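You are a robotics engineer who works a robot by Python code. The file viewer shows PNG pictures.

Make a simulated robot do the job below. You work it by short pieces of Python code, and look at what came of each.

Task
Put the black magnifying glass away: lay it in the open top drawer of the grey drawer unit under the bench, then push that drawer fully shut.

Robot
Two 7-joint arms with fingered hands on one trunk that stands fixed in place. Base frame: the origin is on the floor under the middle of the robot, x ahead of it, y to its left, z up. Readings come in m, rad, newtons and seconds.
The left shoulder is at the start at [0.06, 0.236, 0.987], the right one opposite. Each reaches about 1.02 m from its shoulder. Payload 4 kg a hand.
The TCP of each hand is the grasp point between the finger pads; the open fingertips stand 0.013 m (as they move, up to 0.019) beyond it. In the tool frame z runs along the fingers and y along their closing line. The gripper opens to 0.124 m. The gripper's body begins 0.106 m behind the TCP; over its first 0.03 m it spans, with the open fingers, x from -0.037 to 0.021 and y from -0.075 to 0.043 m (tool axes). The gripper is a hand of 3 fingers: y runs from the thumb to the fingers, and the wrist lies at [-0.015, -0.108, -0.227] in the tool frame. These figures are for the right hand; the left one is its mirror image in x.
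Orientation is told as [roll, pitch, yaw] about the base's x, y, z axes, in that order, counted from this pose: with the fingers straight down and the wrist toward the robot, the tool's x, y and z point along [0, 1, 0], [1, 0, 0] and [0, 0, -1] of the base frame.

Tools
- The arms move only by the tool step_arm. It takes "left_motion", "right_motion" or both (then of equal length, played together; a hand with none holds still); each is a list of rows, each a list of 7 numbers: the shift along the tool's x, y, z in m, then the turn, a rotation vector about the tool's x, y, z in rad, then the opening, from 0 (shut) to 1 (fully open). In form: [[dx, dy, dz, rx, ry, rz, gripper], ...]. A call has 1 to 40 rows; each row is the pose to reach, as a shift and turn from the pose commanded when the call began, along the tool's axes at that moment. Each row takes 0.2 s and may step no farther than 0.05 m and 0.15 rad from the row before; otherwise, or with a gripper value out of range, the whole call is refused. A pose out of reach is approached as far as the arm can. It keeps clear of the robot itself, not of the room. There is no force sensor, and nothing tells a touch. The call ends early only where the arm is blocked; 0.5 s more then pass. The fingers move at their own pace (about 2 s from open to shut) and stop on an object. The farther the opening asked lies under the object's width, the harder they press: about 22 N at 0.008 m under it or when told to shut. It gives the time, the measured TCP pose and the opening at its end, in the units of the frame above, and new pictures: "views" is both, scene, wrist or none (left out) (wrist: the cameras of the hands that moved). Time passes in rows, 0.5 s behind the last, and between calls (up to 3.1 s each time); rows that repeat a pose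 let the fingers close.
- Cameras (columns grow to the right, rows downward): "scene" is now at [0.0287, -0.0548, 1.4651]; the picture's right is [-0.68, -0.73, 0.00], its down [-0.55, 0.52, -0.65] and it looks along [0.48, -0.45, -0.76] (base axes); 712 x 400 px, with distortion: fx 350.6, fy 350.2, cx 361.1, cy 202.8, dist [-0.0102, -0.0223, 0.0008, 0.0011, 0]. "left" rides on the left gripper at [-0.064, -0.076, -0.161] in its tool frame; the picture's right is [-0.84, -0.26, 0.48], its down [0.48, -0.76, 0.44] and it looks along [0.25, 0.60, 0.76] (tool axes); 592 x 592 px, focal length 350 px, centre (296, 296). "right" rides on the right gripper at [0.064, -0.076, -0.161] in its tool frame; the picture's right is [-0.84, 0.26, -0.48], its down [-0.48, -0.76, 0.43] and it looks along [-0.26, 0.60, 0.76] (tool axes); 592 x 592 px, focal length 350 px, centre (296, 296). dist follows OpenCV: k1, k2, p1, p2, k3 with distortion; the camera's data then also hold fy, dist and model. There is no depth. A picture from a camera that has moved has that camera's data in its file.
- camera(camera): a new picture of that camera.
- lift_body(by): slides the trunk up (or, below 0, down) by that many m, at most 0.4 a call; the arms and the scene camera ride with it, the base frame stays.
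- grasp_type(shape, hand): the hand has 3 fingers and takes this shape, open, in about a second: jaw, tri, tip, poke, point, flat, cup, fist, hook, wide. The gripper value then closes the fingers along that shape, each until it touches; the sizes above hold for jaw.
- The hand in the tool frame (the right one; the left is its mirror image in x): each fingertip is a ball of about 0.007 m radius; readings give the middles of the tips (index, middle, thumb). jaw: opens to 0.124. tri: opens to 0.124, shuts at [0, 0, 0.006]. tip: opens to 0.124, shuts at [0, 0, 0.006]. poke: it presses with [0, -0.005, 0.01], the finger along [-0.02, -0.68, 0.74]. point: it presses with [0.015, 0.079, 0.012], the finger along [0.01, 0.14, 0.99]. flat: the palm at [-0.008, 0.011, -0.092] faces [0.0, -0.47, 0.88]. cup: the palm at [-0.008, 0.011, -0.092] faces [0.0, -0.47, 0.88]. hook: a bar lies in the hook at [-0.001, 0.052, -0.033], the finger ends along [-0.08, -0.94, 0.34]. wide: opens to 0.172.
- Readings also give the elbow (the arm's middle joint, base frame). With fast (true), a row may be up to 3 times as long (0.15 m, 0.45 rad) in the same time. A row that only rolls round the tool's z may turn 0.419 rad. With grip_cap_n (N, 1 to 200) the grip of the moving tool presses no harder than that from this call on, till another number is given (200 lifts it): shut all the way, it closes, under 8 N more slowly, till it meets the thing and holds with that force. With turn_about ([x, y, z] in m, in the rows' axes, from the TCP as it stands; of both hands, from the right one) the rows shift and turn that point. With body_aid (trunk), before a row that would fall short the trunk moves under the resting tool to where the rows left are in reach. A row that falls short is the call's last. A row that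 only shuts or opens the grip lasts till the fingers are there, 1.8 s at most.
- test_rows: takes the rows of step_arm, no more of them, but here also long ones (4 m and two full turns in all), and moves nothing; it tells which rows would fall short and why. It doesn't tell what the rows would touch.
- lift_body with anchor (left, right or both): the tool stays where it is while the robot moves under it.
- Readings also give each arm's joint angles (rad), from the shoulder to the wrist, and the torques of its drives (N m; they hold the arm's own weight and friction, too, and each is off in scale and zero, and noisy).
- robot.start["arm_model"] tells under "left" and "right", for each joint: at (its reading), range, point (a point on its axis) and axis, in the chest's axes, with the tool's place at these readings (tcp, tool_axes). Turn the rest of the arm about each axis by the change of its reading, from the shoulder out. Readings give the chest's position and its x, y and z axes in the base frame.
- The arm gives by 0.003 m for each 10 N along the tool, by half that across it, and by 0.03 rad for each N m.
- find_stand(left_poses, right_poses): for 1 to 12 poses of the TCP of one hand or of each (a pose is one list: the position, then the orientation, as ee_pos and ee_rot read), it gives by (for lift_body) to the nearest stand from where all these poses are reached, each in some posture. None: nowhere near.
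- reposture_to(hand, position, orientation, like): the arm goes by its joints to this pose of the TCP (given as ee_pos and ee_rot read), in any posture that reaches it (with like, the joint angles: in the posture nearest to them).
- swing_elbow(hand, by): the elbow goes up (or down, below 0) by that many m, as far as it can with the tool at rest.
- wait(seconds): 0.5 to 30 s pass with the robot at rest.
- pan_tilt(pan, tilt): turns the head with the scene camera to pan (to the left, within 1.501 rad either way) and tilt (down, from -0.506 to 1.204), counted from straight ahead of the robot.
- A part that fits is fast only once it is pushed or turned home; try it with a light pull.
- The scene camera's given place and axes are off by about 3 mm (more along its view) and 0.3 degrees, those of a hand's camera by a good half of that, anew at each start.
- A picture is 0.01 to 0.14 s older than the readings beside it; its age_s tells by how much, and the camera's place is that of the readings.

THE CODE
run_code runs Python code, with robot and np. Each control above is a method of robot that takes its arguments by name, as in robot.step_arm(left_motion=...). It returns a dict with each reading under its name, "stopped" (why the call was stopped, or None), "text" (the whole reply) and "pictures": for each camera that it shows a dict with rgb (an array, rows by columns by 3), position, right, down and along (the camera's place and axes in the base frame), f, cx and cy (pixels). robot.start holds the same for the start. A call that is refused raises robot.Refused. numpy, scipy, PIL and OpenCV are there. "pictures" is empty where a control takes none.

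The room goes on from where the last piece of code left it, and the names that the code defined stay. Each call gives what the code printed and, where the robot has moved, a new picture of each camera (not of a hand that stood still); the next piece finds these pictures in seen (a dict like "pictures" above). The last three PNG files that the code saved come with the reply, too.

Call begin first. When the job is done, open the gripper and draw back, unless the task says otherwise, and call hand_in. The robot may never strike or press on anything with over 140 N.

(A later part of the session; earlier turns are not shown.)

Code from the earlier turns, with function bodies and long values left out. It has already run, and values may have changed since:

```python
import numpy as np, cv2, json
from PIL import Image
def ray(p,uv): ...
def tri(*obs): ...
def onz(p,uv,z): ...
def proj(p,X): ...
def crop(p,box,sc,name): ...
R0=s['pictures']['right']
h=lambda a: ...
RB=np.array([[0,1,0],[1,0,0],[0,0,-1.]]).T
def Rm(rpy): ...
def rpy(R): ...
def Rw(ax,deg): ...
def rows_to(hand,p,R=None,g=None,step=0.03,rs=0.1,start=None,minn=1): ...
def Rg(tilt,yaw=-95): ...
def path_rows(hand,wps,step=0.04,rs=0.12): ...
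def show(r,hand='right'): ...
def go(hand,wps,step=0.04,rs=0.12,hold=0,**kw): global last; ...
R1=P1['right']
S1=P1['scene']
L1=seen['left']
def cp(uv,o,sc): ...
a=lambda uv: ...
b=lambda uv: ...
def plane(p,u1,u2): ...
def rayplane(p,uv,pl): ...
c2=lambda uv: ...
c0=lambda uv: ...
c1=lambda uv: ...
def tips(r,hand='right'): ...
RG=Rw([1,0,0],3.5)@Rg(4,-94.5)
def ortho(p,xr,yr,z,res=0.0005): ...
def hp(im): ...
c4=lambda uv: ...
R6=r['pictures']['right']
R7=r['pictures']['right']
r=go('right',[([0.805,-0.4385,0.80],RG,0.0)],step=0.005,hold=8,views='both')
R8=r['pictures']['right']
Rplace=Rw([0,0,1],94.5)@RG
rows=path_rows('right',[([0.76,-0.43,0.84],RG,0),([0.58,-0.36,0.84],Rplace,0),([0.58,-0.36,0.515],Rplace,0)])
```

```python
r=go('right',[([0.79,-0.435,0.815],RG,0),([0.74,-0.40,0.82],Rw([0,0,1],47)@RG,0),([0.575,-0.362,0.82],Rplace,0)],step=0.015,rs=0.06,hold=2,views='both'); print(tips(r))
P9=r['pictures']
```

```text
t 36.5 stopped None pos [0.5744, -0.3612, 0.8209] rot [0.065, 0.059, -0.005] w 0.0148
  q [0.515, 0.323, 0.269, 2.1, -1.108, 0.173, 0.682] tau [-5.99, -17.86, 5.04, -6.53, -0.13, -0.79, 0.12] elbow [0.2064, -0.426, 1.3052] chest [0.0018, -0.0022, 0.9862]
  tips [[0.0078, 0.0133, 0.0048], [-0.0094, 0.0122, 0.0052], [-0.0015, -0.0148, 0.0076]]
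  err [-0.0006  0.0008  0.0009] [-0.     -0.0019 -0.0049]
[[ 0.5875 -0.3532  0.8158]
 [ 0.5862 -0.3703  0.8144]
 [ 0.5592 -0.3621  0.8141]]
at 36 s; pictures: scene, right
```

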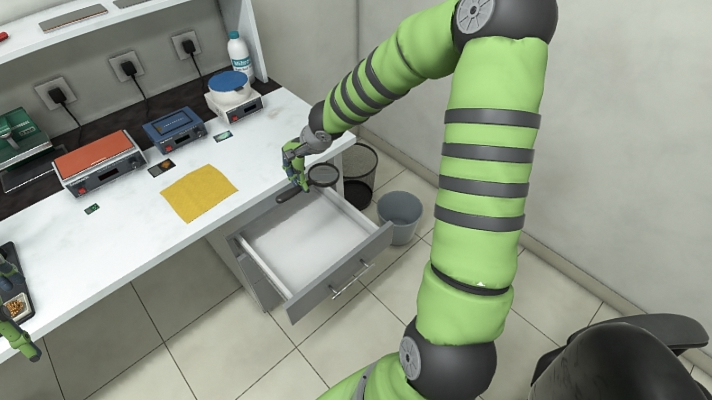

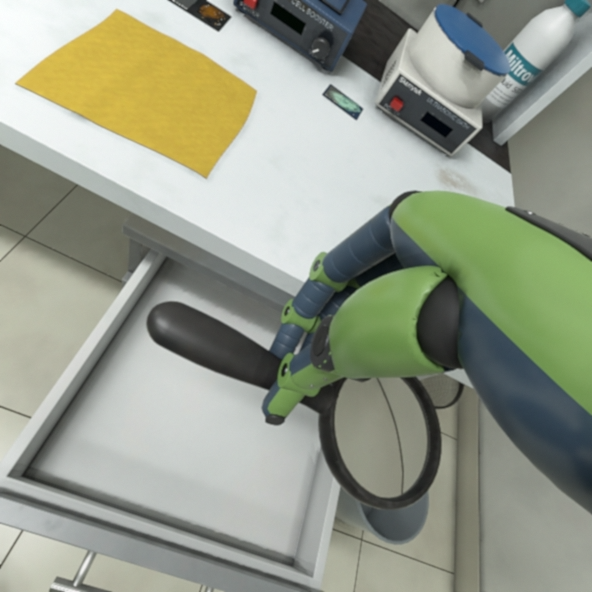

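```python
R9=P9['right']
r=go('right',[([0.575,-0.362,0.62],Rplace,0)],step=0.015,hold=2,views='both'); print(tips(r))
P10=r['pictures'];R10=P10['right']
crop(R9,(0,400,360,592),4,'a.png')
```

```text
t 40.0 stopped None pos [0.5751, -0.3614, 0.6227] rot [0.061, 0.062, -0.006] w 0.0148
  q [-0.127, 0.895, -0.677, 2.049, -0.794, -0.517, 0.613] tau [-9.03, -19.74, -2.15, -3.6, 0.18, -0.95, 0.05] elbow [0.388, -0.2934, 1.2042] chest [0.0021, -0.002, 0.9865]
  tips [[0.0078, 0.0133, 0.0048], [-0.0094, 0.0122, 0.0052], [-0.0015, -0.0148, 0.0076]]
  err [0.0001 0.0006 0.0027] [-0.004   0.0011 -0.0056]
[[ 0.5882 -0.3534  0.6176]
 [ 0.5869 -0.3705  0.6162]
 [ 0.5598 -0.3623  0.616 ]]
at 40 s; pictures: scene, right, a.png
```

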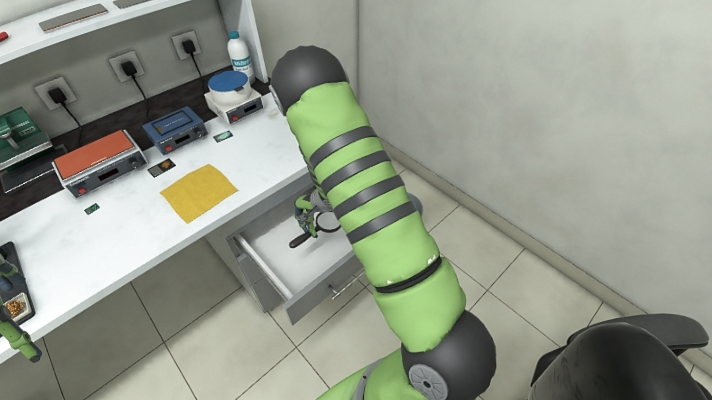

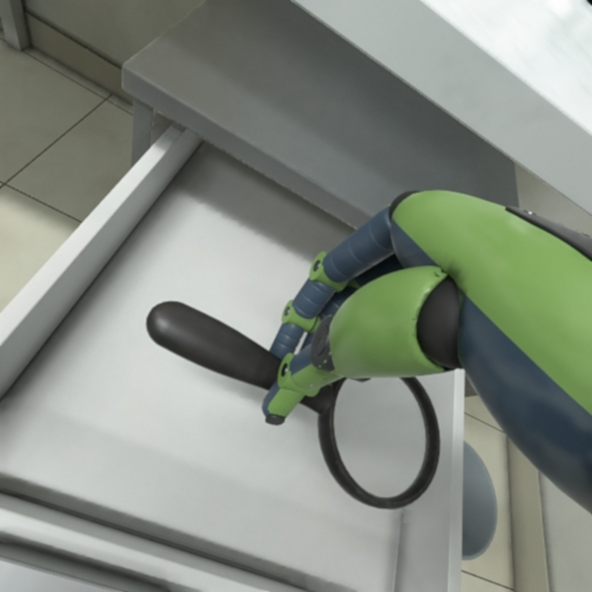

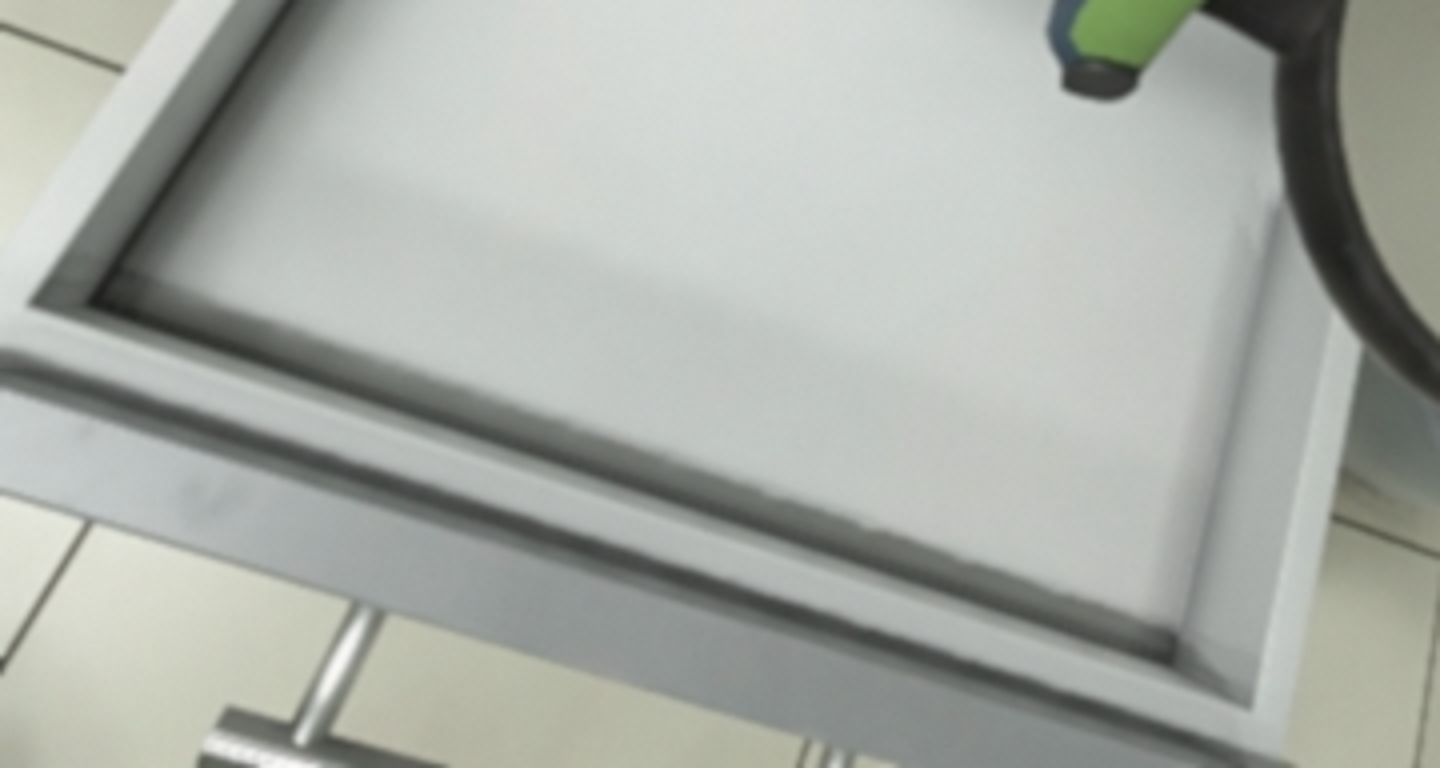

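```python
c9=lambda uv:cp(uv,(0,400),4)
plL=plane(R10,(0,399),(203,141))
print('L floor',rayplane(R9,c9((88,303)),plL),rayplane(R9,c9((290,0)),plL),rayplane(R1,a((135,818)),plL))
plR=plane(R10,(394,592),(402,512))
print('R floor',rayplane(R9,c9((1177,660)),plR),rayplane(R9,c9((1275,205)),plR),rayplane(R1,a((960,1185)),plR))
plT=plane(R10,(0,345),(186,131))
print('L top',rayplane(R9,c9((30,303)),plT),rayplane(R9,c9((237,0)),plT))
for z in (0.49,0.5,0.51):
    print(z,onz(R9,c9((88,303)),z),onz(R9,c9((1177,660)),z),onz(R10,(0,399),z),onz(R10,(394,592),z))
for z in (0.55,0.56):
    print(z,onz(R9,c9((30,303)),z),onz(R9,c9((1252,710)),z),onz(R10,(0,345),z),onz(R10,(447,592),z))
print('unit corner',tri((R10,(122,66)),(R1,a((445,140))),(R0,h((27,320)))))
crop(R10,(0,100,300,592),3,'a.png')
```

```text
L floor [ 0.4841 -0.2172  0.4936] [ 0.5683 -0.2174  0.493 ] [ 0.484  -0.2339  0.5483]
R floor [ 0.4855 -0.5486  0.4897] [ 0.6216 -0.5414  0.4987] [ 0.4982 -0.5469  0.4918]
L top [ 0.4837 -0.2171  0.552 ] [ 0.5572 -0.2164  0.5486]
0.49 [ 0.4839 -0.2166  0.49  ] [ 0.4855 -0.5484  0.49  ] [ 0.5286 -0.2163  0.49  ] [ 0.4979 -0.5483  0.49  ]
0.5 [ 0.4844 -0.2184  0.5   ] [ 0.486  -0.5436  0.5   ] [ 0.5279 -0.2194  0.5   ] [ 0.4983 -0.5403  0.5   ]
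0.51 [ 0.4849 -0.2202  0.51  ] [ 0.4865 -0.5388  0.51  ] [ 0.5273 -0.2224  0.51  ] [ 0.4987 -0.5324  0.51  ]
0.55 [ 0.4836 -0.2167  0.55  ] [ 0.4831 -0.5452  0.55  ] [ 0.5497 -0.2169  0.55  ] [ 0.51   -0.5449  0.55  ]
0.56 [ 0.4841 -0.2188  0.56  ] [ 0.4837 -0.5398  0.56  ] [ 0.548  -0.2206  0.56  ] [ 0.51  -0.535  0.56 ]
unit corner (array([ 0.7567, -0.1712,  0.5925]), array([0.0017, 0.0014, 0.0016]))
at 40 s; pictures: a.png
```

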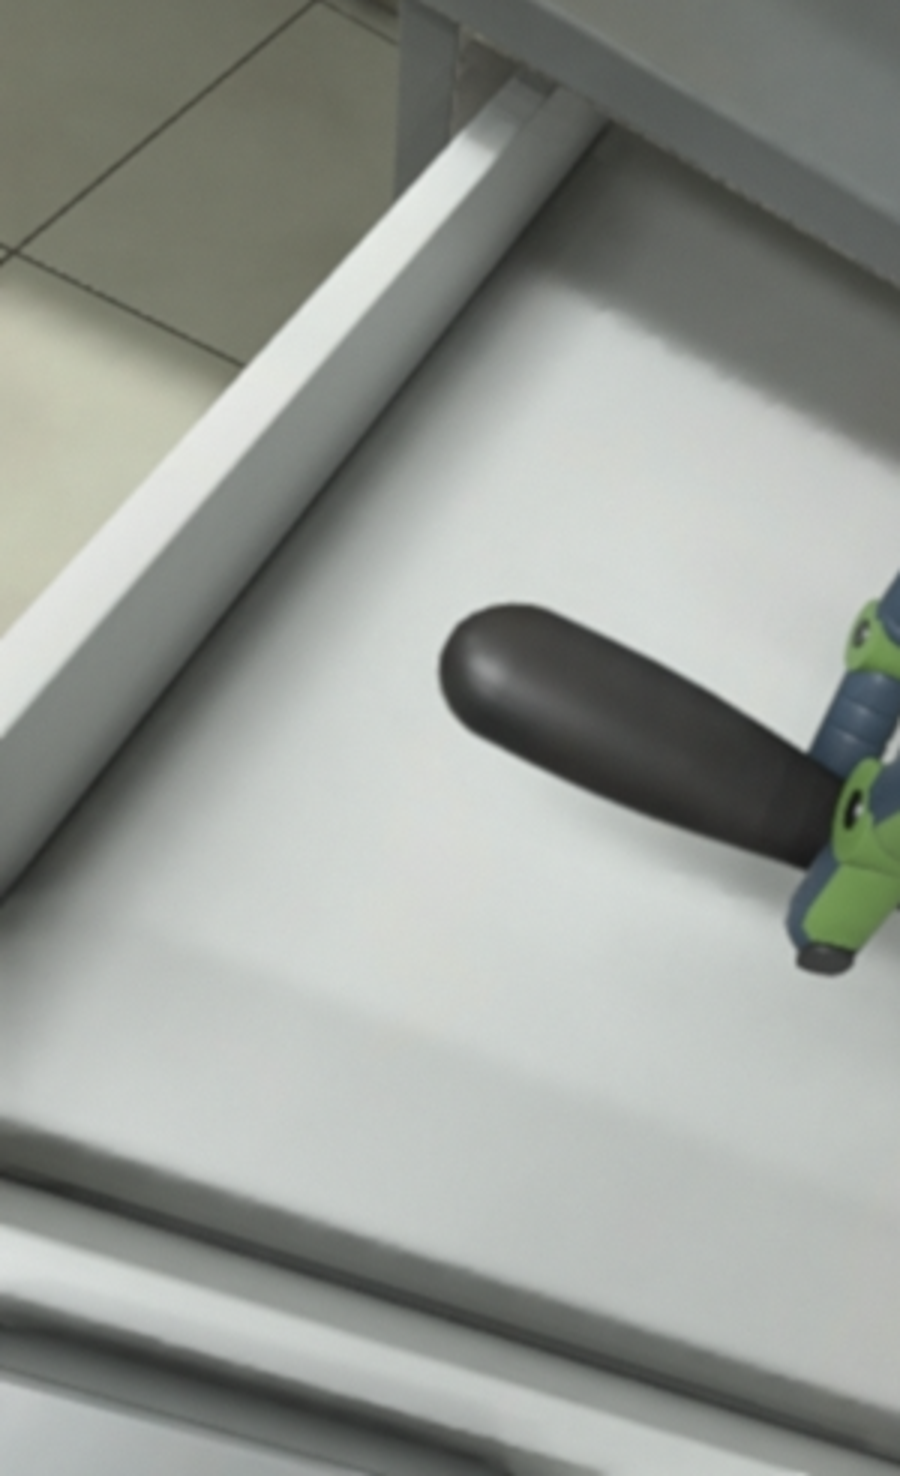

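```python
def ringx(p):
    g=p['rgb'][440:456].astype(float).mean((0,2)); seg=g[415:465]
    w=np.clip(np.percentile(seg,60)*0.7-seg,0,None); return 415+(w*np.arange(50)).sum()/w.sum()
print('on bench',ringx(R6),'hanging',ringx(R8),ringx(R10))
r=go('right',[([0.575,-0.362,0.53],Rplace,0)],step=0.012,hold=2,views='wrist'); print(ringx(r['pictures']['right']))
for z in (0.52,0.515):
    r=go('right',[([0.575,-0.362,z],Rplace,0)],step=0.004,hold=2,views='wrist'); print('ring',ringx(r['pictures']['right']))
```

```text
on bench 442.099897069745 hanging 432.8894923936323 432.59657571703195
t 42.1 stopped None pos [0.5752, -0.3621, 0.5319] rot [0.061, 0.062, -0.006] w 0.0148
  q [-0.061, 1.133, -0.665, 1.936, -0.67, -0.637, 0.567] tau [-9.33, -21.63, -2.23, -2.9, 0.19, -1.02, 0.12] elbow [0.433, -0.2856, 1.1177] chest [0.0021, 0.0005, 0.9871]
  tips [[0.0078, 0.0142, 0.0047], [-0.01, 0.0131, 0.0052], [-0.0015, -0.0148, 0.0076]]
  err [ 0.0002 -0.0001  0.0019] [-0.004   0.0011 -0.0056]
431.79289322417696
t 43.2 stopped None pos [0.575, -0.3617, 0.5206] rot [0.061, 0.062, -0.004] w 0.0148
  q [-0.051, 1.155, -0.661, 1.92, -0.658, -0.646, 0.559] tau [-9.44, -21.27, -2.41, -2.66, 0.15, -0.99, 0.13] elbow [0.4358, -0.286, 1.1109] chest [0.002, 0.0005, 0.9871]
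  tips [[0.0078, 0.0142, 0.0047], [-0.01, 0.0131, 0.0052], [-0.0015, -0.0148, 0.0076]]
  err [0.     0.0003 0.0006] [-0.004   0.0011 -0.0036]
ring 431.5204847201404
t 44.2 stopped None pos [0.5756, -0.3603, 0.5165] rot [0.061, 0.062, -0.006] w 0.0148
  q [-0.047, 1.168, -0.658, 1.913, -0.651, -0.651, 0.557] tau [-9.34, -21.94, -2.19, -2.84, 0.15, -0.96, 0.13] elbow [0.4388, -0.2831, 1.105] chest [0.002, 0.0005, 0.9871]
  tips [[0.0078, 0.0142, 0.0047], [-0.01, 0.0131, 0.0052], [-0.0015, -0.0148, 0.0076]]
  err [0.0006 0.0017 0.0015] [-0.004   0.0011 -0.0056]
ring 431.3455163996619
at 44 s; pictures: scene, right
```

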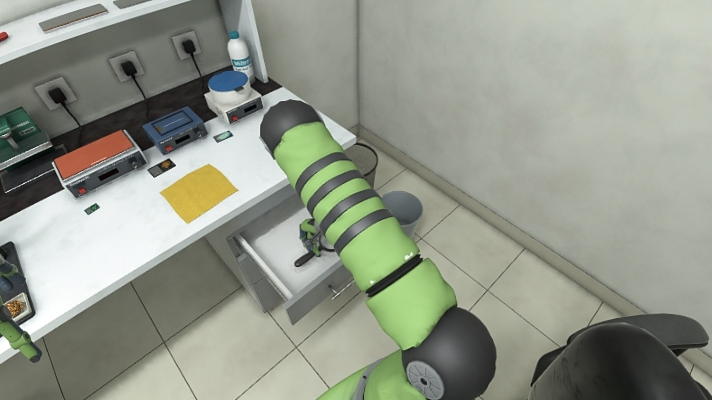

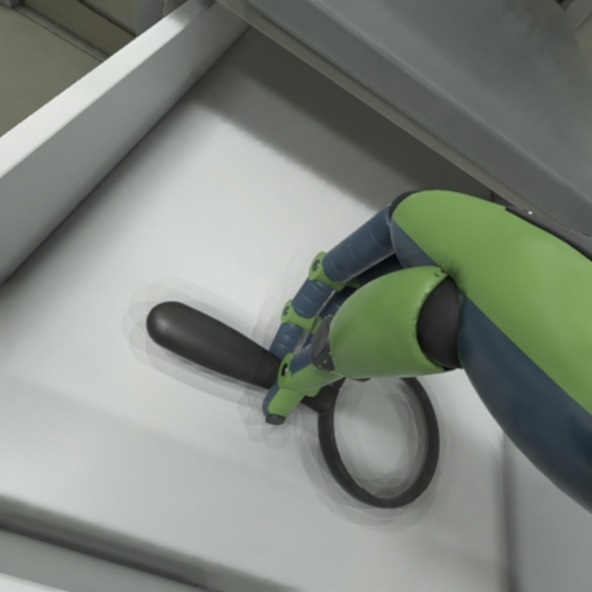

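```python
for z in (0.512,0.509,0.506,0.5035):
    r=go('right',[([0.575,-0.362,z],Rplace,0)],step=0.004,hold=2,views='wrist'); x=ringx(r['pictures']['right']); print('ring',x)
    if x>439.5: break
```

```text
t 45.0 stopped None pos [0.5754, -0.3614, 0.5133] rot [0.06, 0.06, -0.006] w 0.0148
  q [-0.044, 1.175, -0.658, 1.911, -0.648, -0.654, 0.553] tau [-9.32, -21.67, -2.74, -2.74, -0.02, -0.8, 0.17] elbow [0.4407, -0.2834, 1.1007] chest [0.002, 0.0005, 0.9871]
  tips [[0.0078, 0.0142, 0.0047], [-0.01, 0.0131, 0.0052], [-0.0015, -0.0148, 0.0076]]
  err [0.0004 0.0006 0.0013] [-0.005  -0.0009 -0.0056]
ring 431.3799582705935
t 46.0 stopped None pos [0.5755, -0.3622, 0.5104] rot [0.062, 0.062, -0.006] w 0.0147
  q [-0.04, 1.182, -0.656, 1.904, -0.644, -0.656, 0.552] tau [-9.5, -21.71, -2.79, -2.31, 0.16, -0.95, 0.11] elbow [0.4397, -0.288, 1.0993] chest [0.002, 0.0005, 0.9871]
  tips [[0.0078, 0.0142, 0.0047], [-0.01, 0.0131, 0.0052], [-0.0015, -0.0148, 0.0076]]
  err [ 0.0005 -0.0002  0.0014] [-0.003   0.0011 -0.0057]
ring 434.57688878149145
t 46.6 stopped None pos [0.576, -0.3614, 0.5064] rot [0.06, 0.061, -0.005] w 0.014
  q [-0.038, 1.19, -0.654, 1.901, -0.637, -0.658, 0.548] tau [-9.5, -21.72, -2.56, -2.45, 0.09, -0.93, 0.1] elbow [0.4393, -0.285, 1.0984] chest [0.002, 0.0006, 0.9871]
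  tips [[0.0078, 0.0142, 0.0047], [-0.0095, 0.0125, 0.0045], [-0.0019, -0.0146, 0.0078]]
  err [0.001  0.0006 0.0004] [-0.005   0.0001 -0.0045]
ring 438.40955357581424
t 47.5 stopped None pos [0.5749, -0.3613, 0.5051] rot [0.06, 0.061, -0.005] w 0.0127
  q [-0.045, 1.194, -0.663, 1.899, -0.642, -0.661, 0.559] tau [-8.51, -20.45, -2.75, -2.28, -0.07, -0.63, 0.07] elbow [0.4405, -0.2831, 1.0939] chest [0.0021, -0.0003, 0.9863]
  tips [[0.0078, 0.0142, 0.0047], [-0.0095, 0.0125, 0.0045], [-0.0015, -0.0149, 0.0073]]
  err [-0.0001  0.0007  0.0016] [-0.005   0.0001 -0.0045]
ring 439.03263755803437
at 48 s; pictures: scene, right
```

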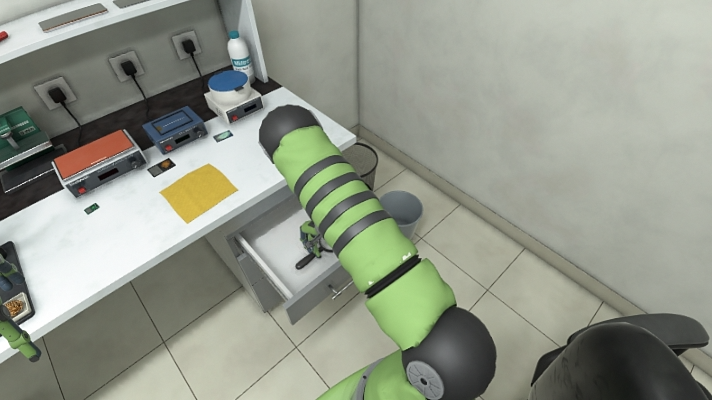

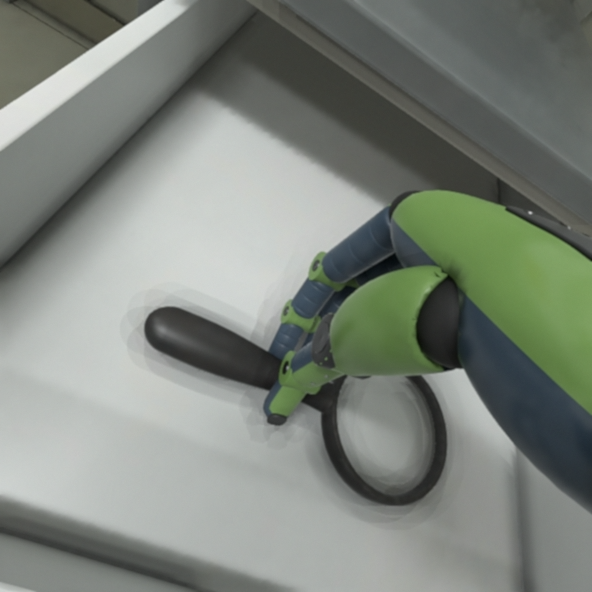

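```python
r=go('right',[([0.575,-0.362,0.5045],Rplace,0.12),([0.575,-0.362,0.5055],Rplace,0.2),([0.575,-0.362,0.506],Rplace,0.36)],hold=3,views='wrist')
Image.fromarray(r['pictures']['right']['rgb']).save('a.png')
r=go('right',[([0.575,-0.362,0.53],Rplace,0.36),([0.56,-0.362,0.68],Rplace,0.36)],step=0.02,hold=1,views='both')
```

```text
t 49.4 stopped None pos [0.575, -0.3617, 0.507] rot [0.06, 0.061, -0.005] w 0.0462
  q [-0.045, 1.189, -0.663, 1.902, -0.644, -0.661, 0.559] tau [-9.04, -21.64, -2.18, -2.28, 0.06, -0.86, 0.13] elbow [0.4396, -0.2817, 1.0961] chest [0.0022, -0.0004, 0.9863]
  tips [[0.0077, 0.0304, 0.0053], [-0.0094, 0.0286, 0.004], [0.0002, -0.0313, 0.0076]]
  err [0.     0.0003 0.001 ] [-0.005   0.0001 -0.0045]
t 52.0 stopped None pos [0.5603, -0.361, 0.6816] rot [0.06, 0.059, -0.004] w 0.0462
  q [-0.182, 0.721, -0.696, 2.142, -0.876, -0.428, 0.635] tau [-7.84, -17.69, -0.66, -3.94, -0.03, -0.76, 0.21] elbow [0.3456, -0.3056, 1.258] chest [0.0016, 0.0, 0.9865]
  tips [[0.0077, 0.0304, 0.0053], [-0.0094, 0.0286, 0.004], [0.0002, -0.0313, 0.0076]]
  err [0.0003 0.001  0.0016] [-0.005  -0.0019 -0.0036]
at 52 s; pictures: scene, right, a.png
```

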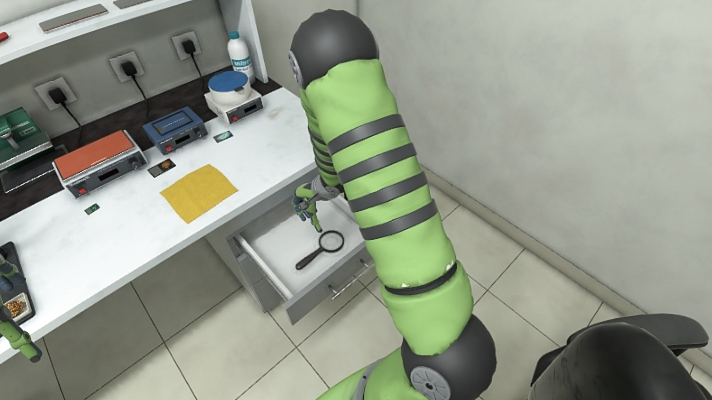

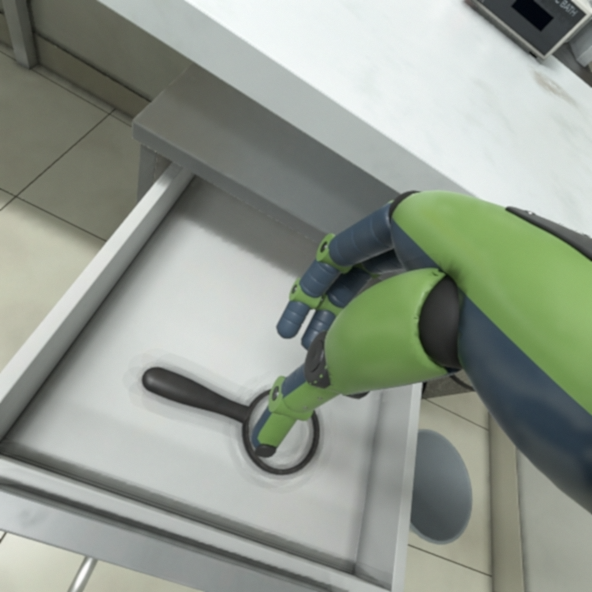

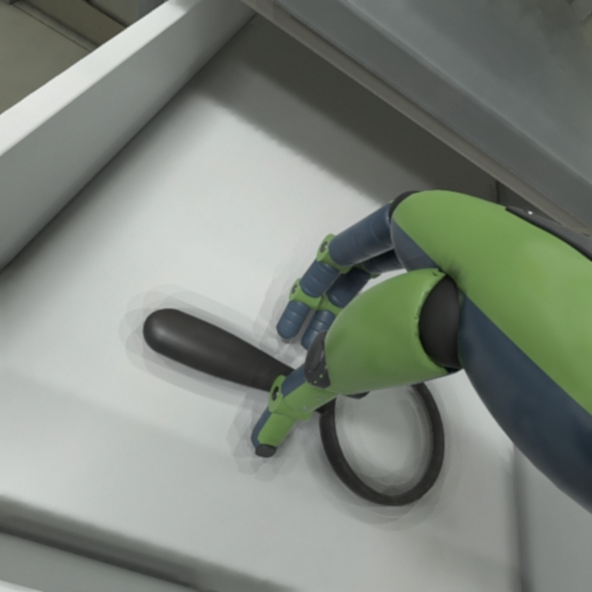

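```python
R11=r['pictures']['right']
pT,RT=np.array(r['right_ee_pos']),Rm(r['right_ee_rot'])
# finger outline in tool frame (from R7 picture, plane x=0.015)
camT=dict(position=RT.T@(R11['position']-pT),right=RT.T@R11['right'],down=RT.T@R11['down'],along=RT.T@R11['along'],f=R11['f'],cx=296,cy=296)
for nm,uv in [('DIP',(286,309)),('PIP',(316,263)),('MCP',(400,200))]:
    print(nm,rayplane(camT,uv,(np.array([0.016,0,0]),np.array([1.,0,0]))))
pl=plane(R9,c9((0,490)),c9((1000,760)))
print('front top outer edge',rayplane(R1,a((0,860)),pl),rayplane(R1,a((1090,1330)),pl),rayplane(S1,b((428,945)),pl),rayplane(S1,b((967,517)),pl))
px=(np.array([0.449,0,0]),np.array([1.,0,0]))
print('front bottom',rayplane(S1,b((463,1027)),px),rayplane(R1,a((0,945)),px),'top',rayplane(R1,a((0,860)),px))
print('2nd drawer top corner',tri((S1,b((187,690))),(L1,(533,248))))
rr=robot.pan_tilt(pan=-1.45,tilt=0.95); SR=rr['pictures']['scene']
Image.fromarray(SR['rgb']).resize((1424,800),Image.LANCZOS).save('a.png')
rr=robot.pan_tilt(pan=-0.6,tilt=0.9)
```

```text
DIP [ 0.016   0.0281 -0.0139]
PIP [ 0.016   0.0471 -0.0363]
MCP [ 0.016   0.0345 -0.0992]
front top outer edge [ 0.4526 -0.2194  0.569 ] [ 0.4578 -0.6024  0.5331] [ 0.4529 -0.1756  0.5804] [ 0.4621 -0.6004  0.5663]
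front bottom [ 0.449  -0.1762  0.4749] [ 0.449  -0.207   0.4739] top [ 0.449  -0.2245  0.5854]
2nd drawer top corner (array([ 0.7886, -0.1808,  0.4324]), array([0.0005, 0.0005]))
at 55 s; pictures: scene, a.png
```

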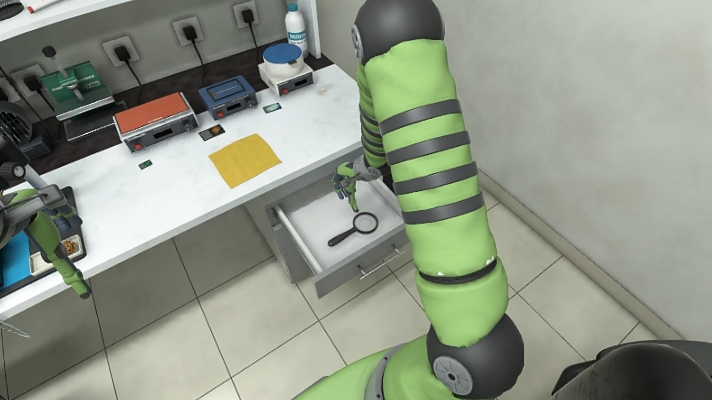

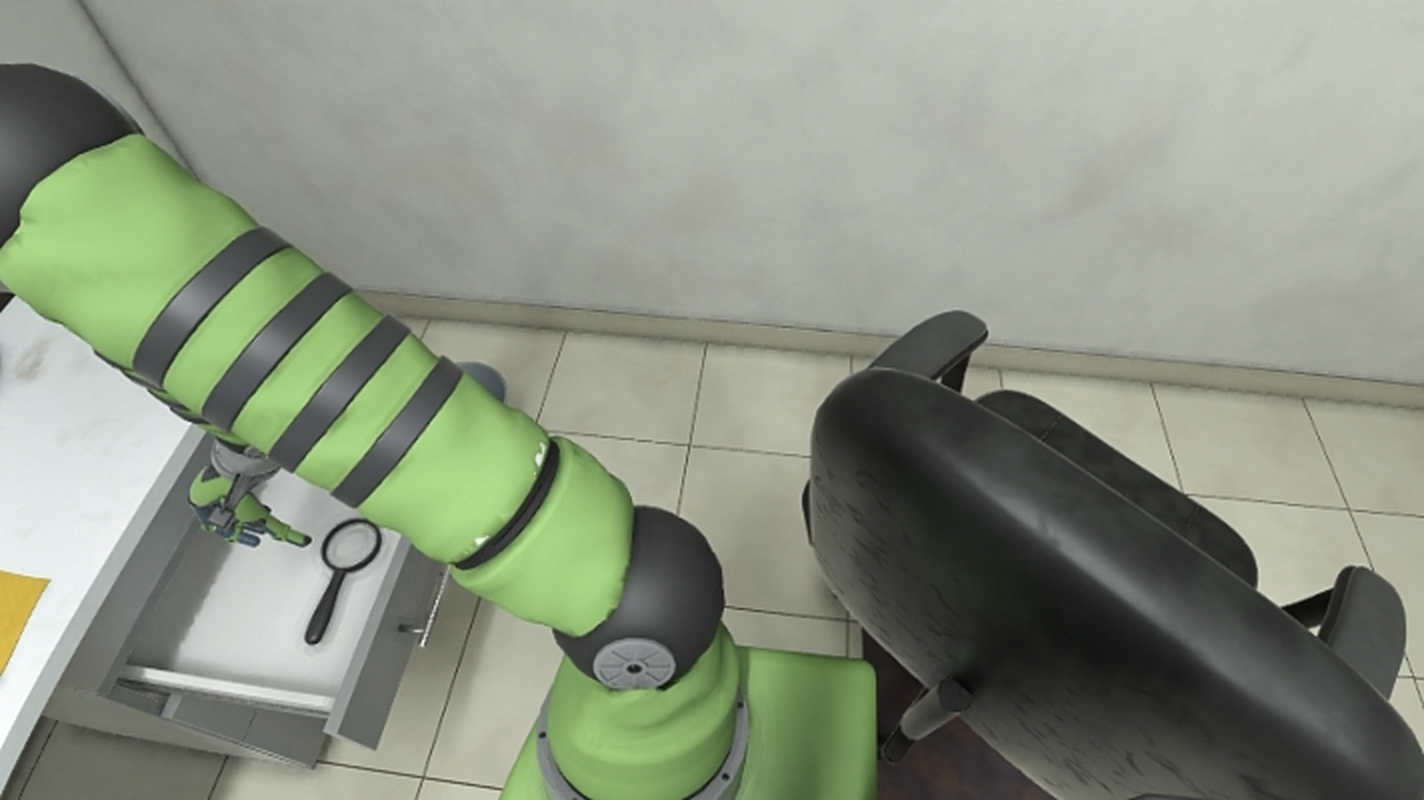

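```python
for z in (0.9,1.0,1.1): print('chair edge',onz(SR,h((812,450)),z),onz(SR,h((900,372)),z))
def Rp(th,yaw=0): return Rw([0,0,1],yaw)@Rw([0,1,0],-th)@RB
W=[([0.47,-0.47,0.68],Rp(15),0),([0.39,-0.515,0.63],Rp(35),0),([0.40,-0.515,0.525],Rp(48),0),([0.75,-0.515,0.525],Rp(48),0)]
print(robot.test_rows(right_motion=path_rows('right',W))['text'])
r=go('right',W[:1],step=0.025,rs=0.08,hold=1)
```

```text
chair edge [-0.0607 -0.4286  0.9   ] [-0.145 -0.533  0.9  ]
chair edge [-0.0532 -0.3649  1.    ] [-0.1225 -0.4506  1.    ]
chair edge [-0.0458 -0.3012  1.1   ] [-0.0999 -0.3682  1.1   ]
every row is in reach
right fingertips at the last pose, as now bent (base frame): [[0.774, -0.507, 0.546], [0.773, -0.524, 0.546], [0.735, -0.515, 0.499]]
t 57.1 stopped None pos [0.469, -0.4696, 0.6819] rot [0.0, -0.262, 0.005] w 0.0001
  q [0.068, 0.742, -0.887, 2.356, -0.829, -1.114, 0.248] tau [-7.27, -16.35, -1.91, -1.8, 0.05, -1.01, 0.23] elbow [0.3432, -0.3764, 1.2278] chest [0.0014, -0.0002, 0.986]
  tips [[0.0091, 0.0052, 0.0064], [-0.0095, 0.0039, 0.0053], [0.0002, -0.0057, 0.0062]]
  err [-0.001   0.0004  0.0019] [ 0.     -0.0002  0.005 ]
at 57 s; pictures: scene, right
```

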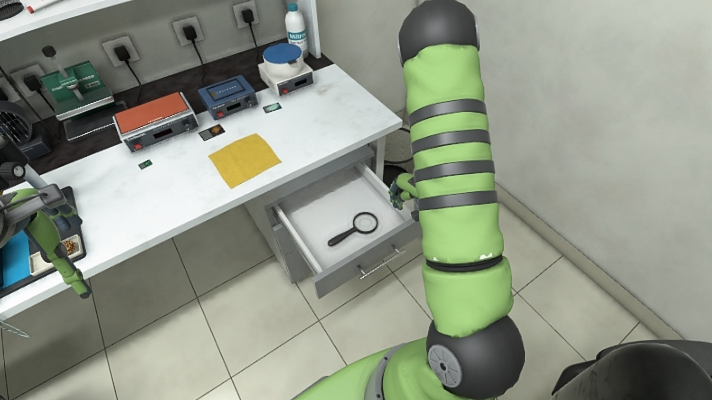

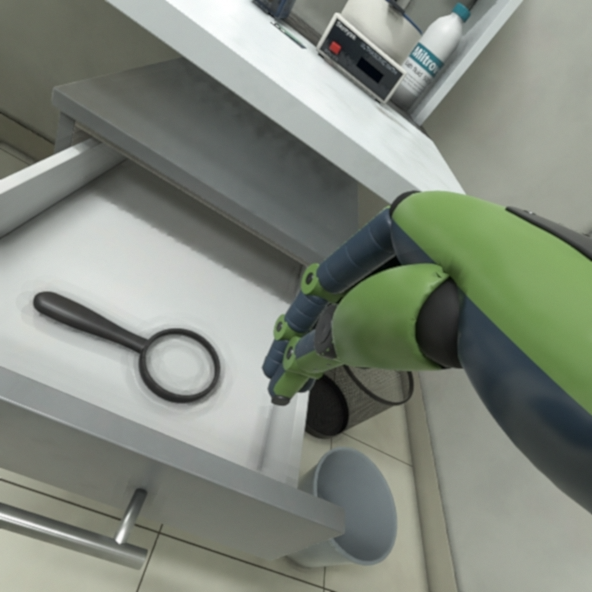

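```python
R12=seen['right']
print('bar R',tri((R12,(143,558)),(R1,a((690,1325))),(R0,h((120,912)))))
print('post',tri((R12,(140,494)),(R1,a((685,1200))),(R0,h((126,853)))))
print('front corner',tri((R12,(345,530)),(R0,h((333,916))),(S1,b((967,517)))))
print('unit corner',tri((R12,(53,88)),(R10,(122,66)),(R1,a((445,140)))))
r=go('right',[([0.40,-0.515,0.63],Rp(30),0)],step=0.02,rs=0.06,hold=1)
```

```text
bar R (array([ 0.4154, -0.4658,  0.5106]), array([0.    , 0.0016, 0.0015]))
post (array([ 0.4515, -0.4466,  0.5069]), array([0.0004, 0.0007, 0.0003]))
front corner (array([ 0.4539, -0.5904,  0.578 ]), array([0.0027, 0.001 , 0.0031]))
unit corner (array([ 0.7484, -0.1749,  0.6001]), array([0.0003, 0.0003, 0.0002]))
t 59.5 stopped None pos [0.4014, -0.5162, 0.6314] rot [-0.003, -0.521, 0.002] w 0.0001
  q [0.483, 0.988, -0.806, 2.3, -0.908, -1.684, 0.051] tau [-6.57, -19.03, -3.35, 0.47, -0.09, -1.16, 0.17] elbow [0.3563, -0.4796, 1.1046] chest [0.0013, -0.0005, 0.9867]
  tips [[0.009, 0.0024, 0.0051], [-0.0095, 0.0039, 0.0053], [-0.001, -0.0031, 0.0069]]
  err [ 0.0014 -0.0012  0.0014] [-0.0026  0.0026  0.0005]
at 60 s; pictures: scene, right
```

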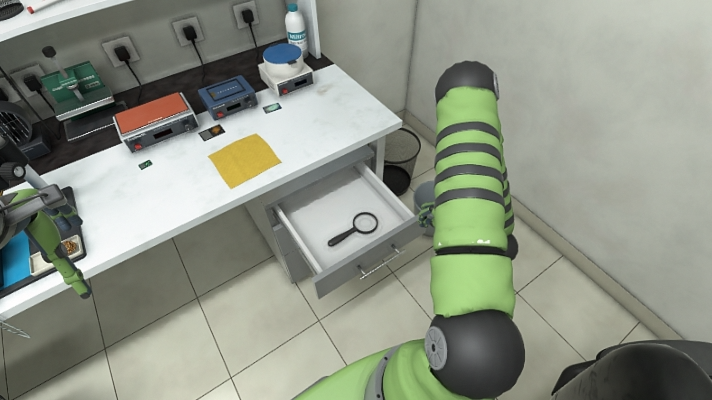

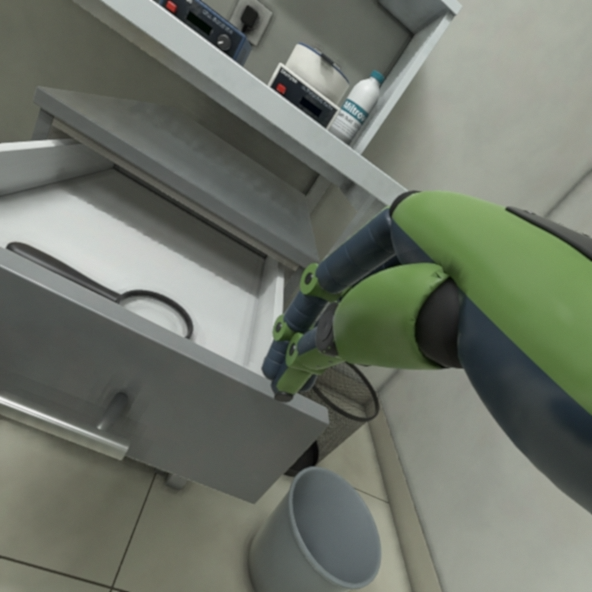

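```python
R13=seen['right']
print('bar R',tri((R13,(125,452)),(R12,(143,558)),(R1,a((690,1325)))))
print('front top corner',tri((R13,(329,422)),(R12,(345,530)),(R0,h((333,916)))))
print('front bottom corner',tri((R13,(254,503)),(R12,(270,561))))
print('unit corner',tri((R13,(38,87)),(R12,(53,88)),(R10,(122,66)),(R1,a((445,140)))))
r=go('right',[([0.405,-0.515,0.56],Rp(36),0)],step=0.02,rs=0.06,hold=1)
```

```text
bar R (array([ 0.4134, -0.4647,  0.5182]), array([0.0002, 0.0007, 0.0005]))
front top corner (array([ 0.4538, -0.5895,  0.5759]), array([0.0012, 0.0008, 0.0014]))
front bottom corner (array([ 0.4488, -0.5849,  0.4688]), array([0.0001, 0.0001]))
unit corner (array([ 0.7472, -0.1763,  0.6015]), array([0.0018, 0.0007, 0.0008, 0.0008]))
t 63.5 stopped None pos [0.4065, -0.5149, 0.5624] rot [-0.006, -0.63, 0.005] w 0.0001
  q [0.709, 1.131, -0.59, 2.136, -0.911, -1.74, -0.082] tau [-5.7, -20.71, -1.86, 1.13, -0.23, -1.26, 0.25] elbow [0.331, -0.5252, 1.0284] chest [0.0009, -0.0007, 0.9854]
  tips [[0.009, 0.0024, 0.0051], [-0.0095, 0.0039, 0.0053], [-0.0007, -0.0025, 0.0057]]
  err [0.0015 0.0001 0.0024] [-0.0048 -0.0017  0.0015]
at 64 s; pictures: scene, right
```

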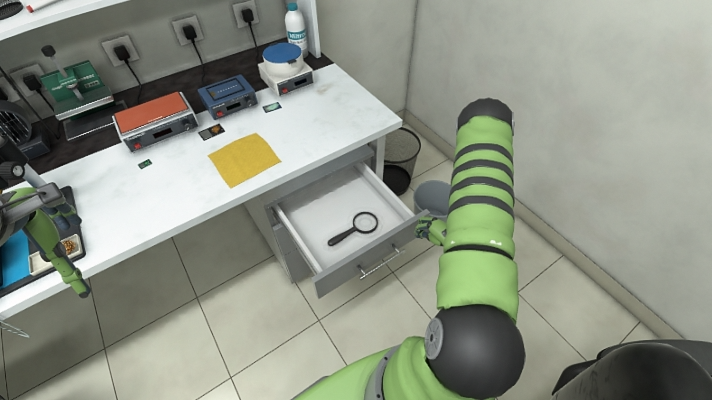

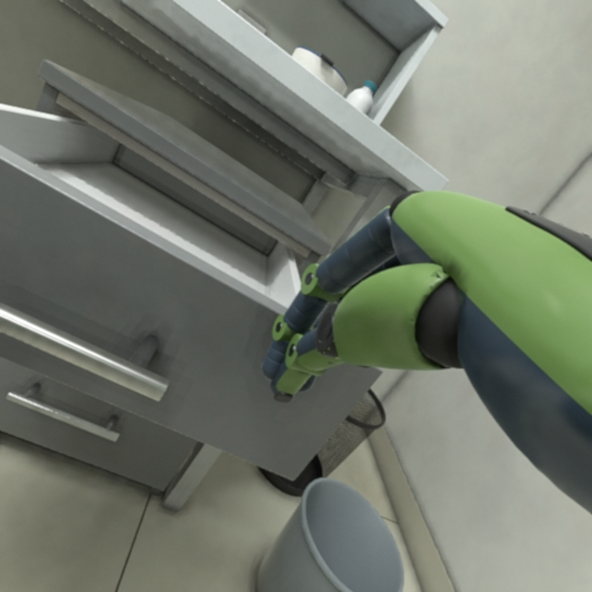

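```python
R14=seen['right']
print('unit corner',tri((R14,(45,60)),(R13,(38,87)),(R12,(53,88)),(R10,(122,66))))
r=go('right',[([0.415,-0.512,0.51],Rp(42),0)],step=0.015,rs=0.05,hold=1)
r=go('right',[([0.445,-0.512,0.51],Rp(44),0),([0.485,-0.512,0.51],Rp(47),0)],step=0.005,rs=0.05,hold=1,views='both')
```

```text
unit corner (array([ 0.7502, -0.1754,  0.5997]), array([0.0017, 0.0018, 0.001 , 0.0015]))
t 67.4 stopped None pos [0.4147, -0.5119, 0.5118] rot [0.002, -0.734, 0.0] w 0.0001
  q [0.887, 1.255, -0.414, 1.963, -0.969, -1.744, -0.175] tau [-4.6, -20.42, -1.34, 1.05, -0.42, -1.44, 0.17] elbow [0.2929, -0.5597, 0.9634] chest [0.0012, 0.0006, 0.9864]
  tips [[0.0077, 0.0034, 0.0047], [-0.0094, 0.0035, 0.0053], [-0.0007, -0.0025, 0.0057]]
  err [-0.0003  0.0001  0.0018] [ 0.0015 -0.001   0.0013]
t 71.6 stopped None pos [0.4827, -0.5139, 0.5112] rot [0.001, -0.823, -0.008] w 0.0001
  q [0.859, 1.281, -0.323, 1.848, -0.904, -1.707, -0.141] tau [-8.13, -22.59, 2.14, -0.2, -0.71, -1.77, 0.28] elbow [0.3112, -0.5474, 0.9539] chest [0.0012, 0.0006, 0.9865]
  tips [[0.0074, 0.0028, 0.0041], [-0.0084, 0.0017, 0.0057], [-0.0006, -0.0037, 0.0062]]
  err [-0.0023 -0.0019  0.0012] [ 0.0007 -0.0027 -0.0073]
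at 72 s; pictures: scene, right
```

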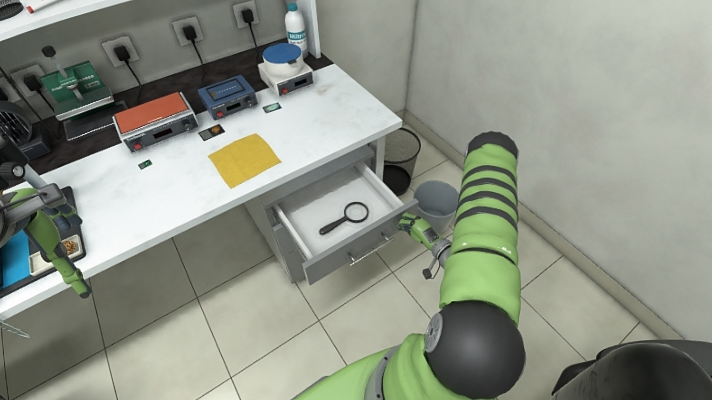

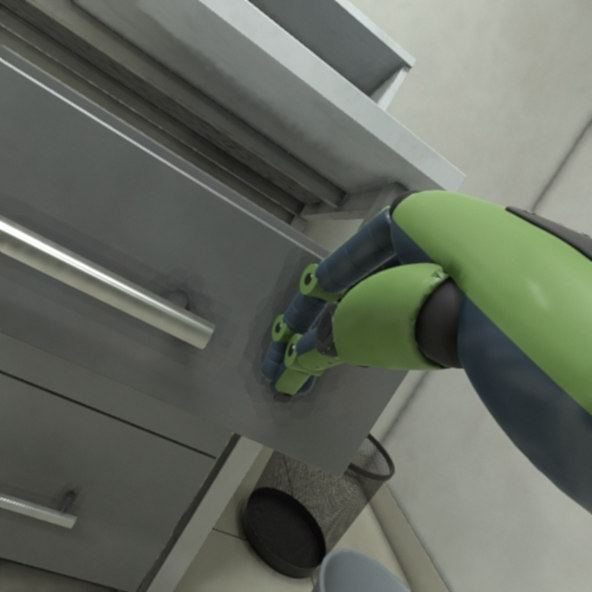

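```python
r=go('right',[([0.58,-0.512,0.51],Rp(49),0)],step=0.01,rs=0.05,hold=0,views='both')
Image.fromarray(r['pictures']['scene']['rgb']).save('a.png')
if not r['stopped'] and abs(r['right_ee_pos'][0]-0.58)<0.006:
    r=go('right',[([0.685,-0.512,0.51],Rp(50),0)],step=0.01,rs=0.05,hold=1,views='both')
    crop(r['pictures']['scene'],(230,120,430,300),5,'b.png')
```

```text
t 76.7 stopped None pos [0.5784, -0.5126, 0.5107] rot [0.001, -0.856, -0.003] w 0.0001
  q [0.785, 1.304, -0.236, 1.682, -0.815, -1.564, -0.077] tau [-9.59, -23.97, 2.7, -2.68, -0.12, -1.76, 0.18] elbow [0.3357, -0.5284, 0.9516] chest [0.0014, 0.0007, 0.9864]
  tips [[0.0074, 0.0028, 0.0041], [-0.0086, 0.0019, 0.0031], [-0.0009, -0.0028, 0.0067]]
  err [-0.0016 -0.0006  0.0007] [ 0.0007 -0.0008 -0.0022]
t 80.2 stopped None pos [0.6831, -0.5121, 0.5114] rot [-0.007, -0.869, 0.001] w 0.0001
  q [0.709, 1.358, -0.168, 1.44, -0.737, -1.37, -0.003] tau [-10.27, -25.51, 3.34, -4.63, 0.02, -1.64, 0.2] elbow [0.3568, -0.4992, 0.9418] chest [0.0016, 0.0008, 0.9864]
  tips [[0.0074, 0.0028, 0.0041], [-0.0099, 0.0016, 0.004], [-0.0009, -0.0028, 0.0067]]
  err [-0.0019 -0.0001  0.0014] [-0.0045  0.0037 -0.0044]
at 81 s; pictures: scene, right, a.png, b.png
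```

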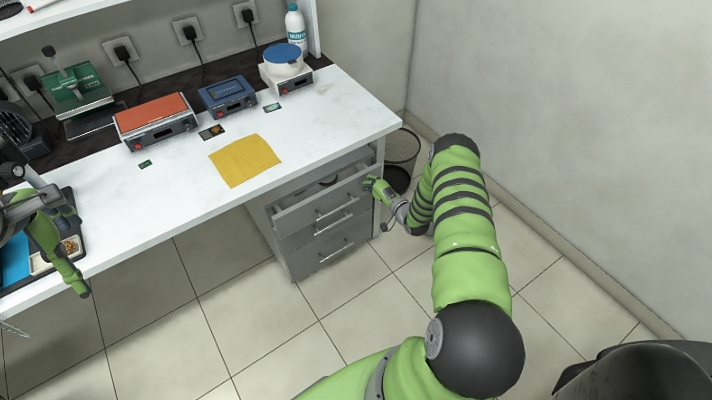

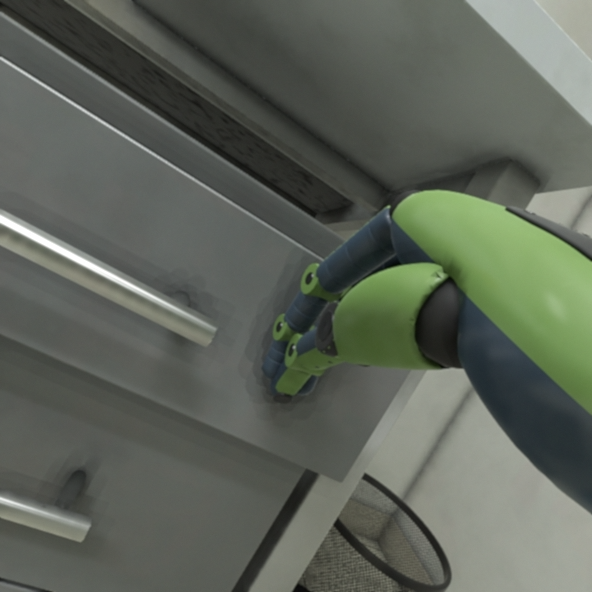

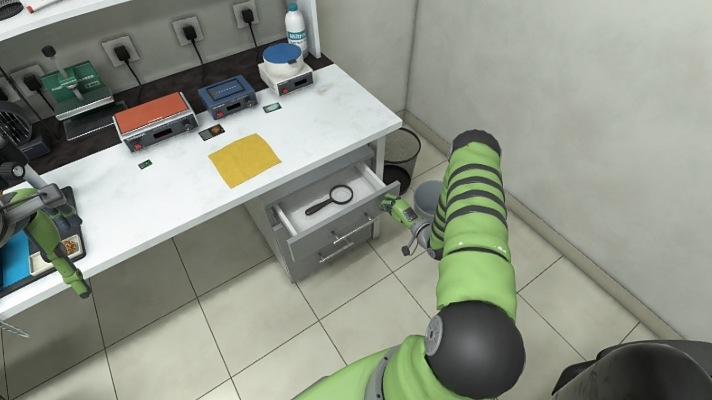

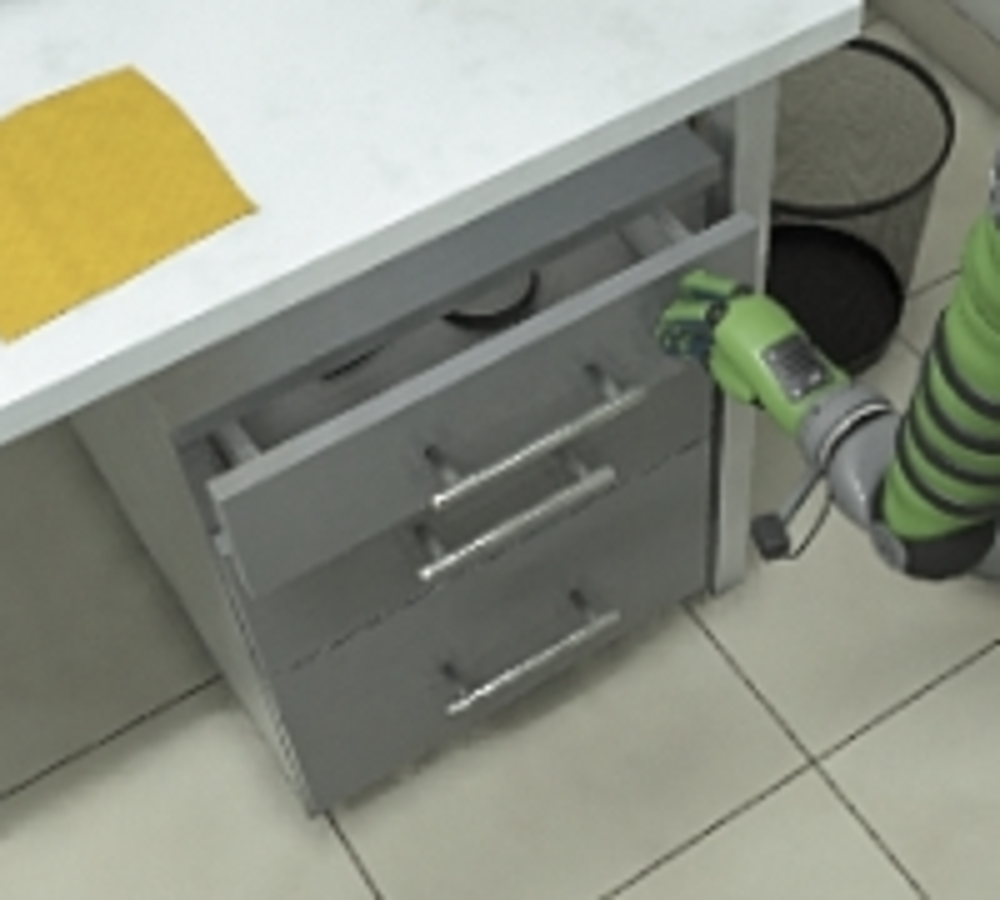

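```python
r=go('right',[([0.722,-0.512,0.51],Rp(50),0)],step=0.006,hold=1)
t0=np.array(r['right_joint torques'])
for x in np.arange(0.726,0.7501,0.004):
    r=go('right',[([x,-0.512,0.51],Rp(50),0)],step=0.002,hold=1,views='both')
    lag=x-r['right_ee_pos'][0]; dt=np.array(r['right_joint torques'])-t0
    print('>>>',round(x,3),'lag',round(lag,4),dt)
    if r['stopped'] or lag>0.0048 or np.abs(dt[:4]).max()>3.5: break
crop(r['pictures']['scene'],(230,120,430,300),5,'b.png')
```

```text
t 85.0 stopped None pos [0.7226, -0.5127, 0.5124] rot [-0.008, -0.869, 0.003] w 0.0001
  q [0.679, 1.389, -0.15, 1.328, -0.719, -1.288, 0.033] tau [-8.86, -24.59, 2.25, -3.92, -0.04, -1.25, 0.23] elbow [0.3661, -0.4868, 0.9308] chest [0.0013, 0.0005, 0.9864]
  tips [[0.0074, 0.0028, 0.0041], [-0.0078, 0.0028, 0.0049], [-0.0009, -0.0028, 0.0067]]
  err [ 0.0006 -0.0007  0.0024] [-0.0052  0.0037 -0.0031]
t 86.3 stopped None pos [0.7265, -0.5134, 0.5115] rot [-0.008, -0.869, 0.003] w 0.0001
  q [0.677, 1.391, -0.148, 1.318, -0.717, -1.279, 0.037] tau [-8.58, -25.47, 2.1, -3.96, -0.1, -1.32, 0.19] elbow [0.3651, -0.4866, 0.9289] chest [0.0013, 0.0005, 0.9863]
  tips [[0.0074, 0.0028, 0.0041], [-0.0078, 0.0028, 0.0049], [-0.0009, -0.0028, 0.0067]]
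  err [ 0.0005 -0.0014  0.0015] [-0.0052  0.0037 -0.0031]
>>> 0.726 lag -0.0005 [ 0.28 -0.88 -0.15 -0.04 -0.06 -0.07 -0.04]
t 88.1 stopped None pos [0.7302, -0.5118, 0.5134] rot [-0.008, -0.869, 0.003] w 0.0001
  q [0.674, 1.395, -0.147, 1.307, -0.716, -1.272, 0.038] tau [-8.05, -24.97, 1.79, -4.09, -0.16, -1.27, 0.24] elbow [0.3692, -0.4837, 0.9267] chest [0.0013, 0.0005, 0.9864]
  tips [[0.0074, 0.0028, 0.0041], [-0.0078, 0.0028, 0.0049], [-0.0009, -0.0028, 0.0067]]
  err [0.0002 0.0002 0.0034] [-0.0052  0.0037 -0.0031]
>>> 0.73 lag -0.0002 [ 0.81 -0.38 -0.46 -0.17 -0.12 -0.02  0.01]
t 90.2 stopped None pos [0.7308, -0.5127, 0.5132] rot [-0.012, -0.875, 0.003] w 0.0001
  q [0.674, 1.4, -0.145, 1.3, -0.714, -1.272, 0.038] tau [-11.31, -25.63, 3.53, -5.37, 0.2, -1.15, 0.16] elbow [0.3682, -0.4811, 0.9282] chest [0.0008, 0.0006, 0.9864]
  tips [[0.0074, 0.0028, 0.0041], [-0.0085, 0.0019, 0.0037], [-0.0009, -0.0028, 0.0067]]
  err [-0.0032 -0.0007  0.0032] [-0.0077 -0.0023 -0.0062]
>>> 0.734 lag 0.0032 [-2.45 -1.04  1.28 -1.45  0.24  0.1  -0.07]
t 92.3 stopped None pos [0.7339, -0.5144, 0.514] rot [-0.009, -0.879, 0.001] w 0.0001
  q [0.674, 1.401, -0.143, 1.292, -0.716, -1.272, 0.044] tau [-12.95, -25.77, 4.51, -6.76, 0.15, -0.82, 0.14] elbow [0.3703, -0.4832, 0.9263] chest [0.002, -0.0013, 0.985]
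  tips [[0.0074, 0.0028, 0.0041], [-0.0089, -0.0004, 0.0034], [0.0003, -0.0051, 0.0068]]
  err [-0.0041 -0.0024  0.004 ] [-0.0058 -0.0063 -0.0059]
>>> 0.738 lag 0.0041 [-4.09 -1.18  2.26 -2.84  0.19  0.43 -0.09]
at 93 s; pictures: scene, right, b.png
```

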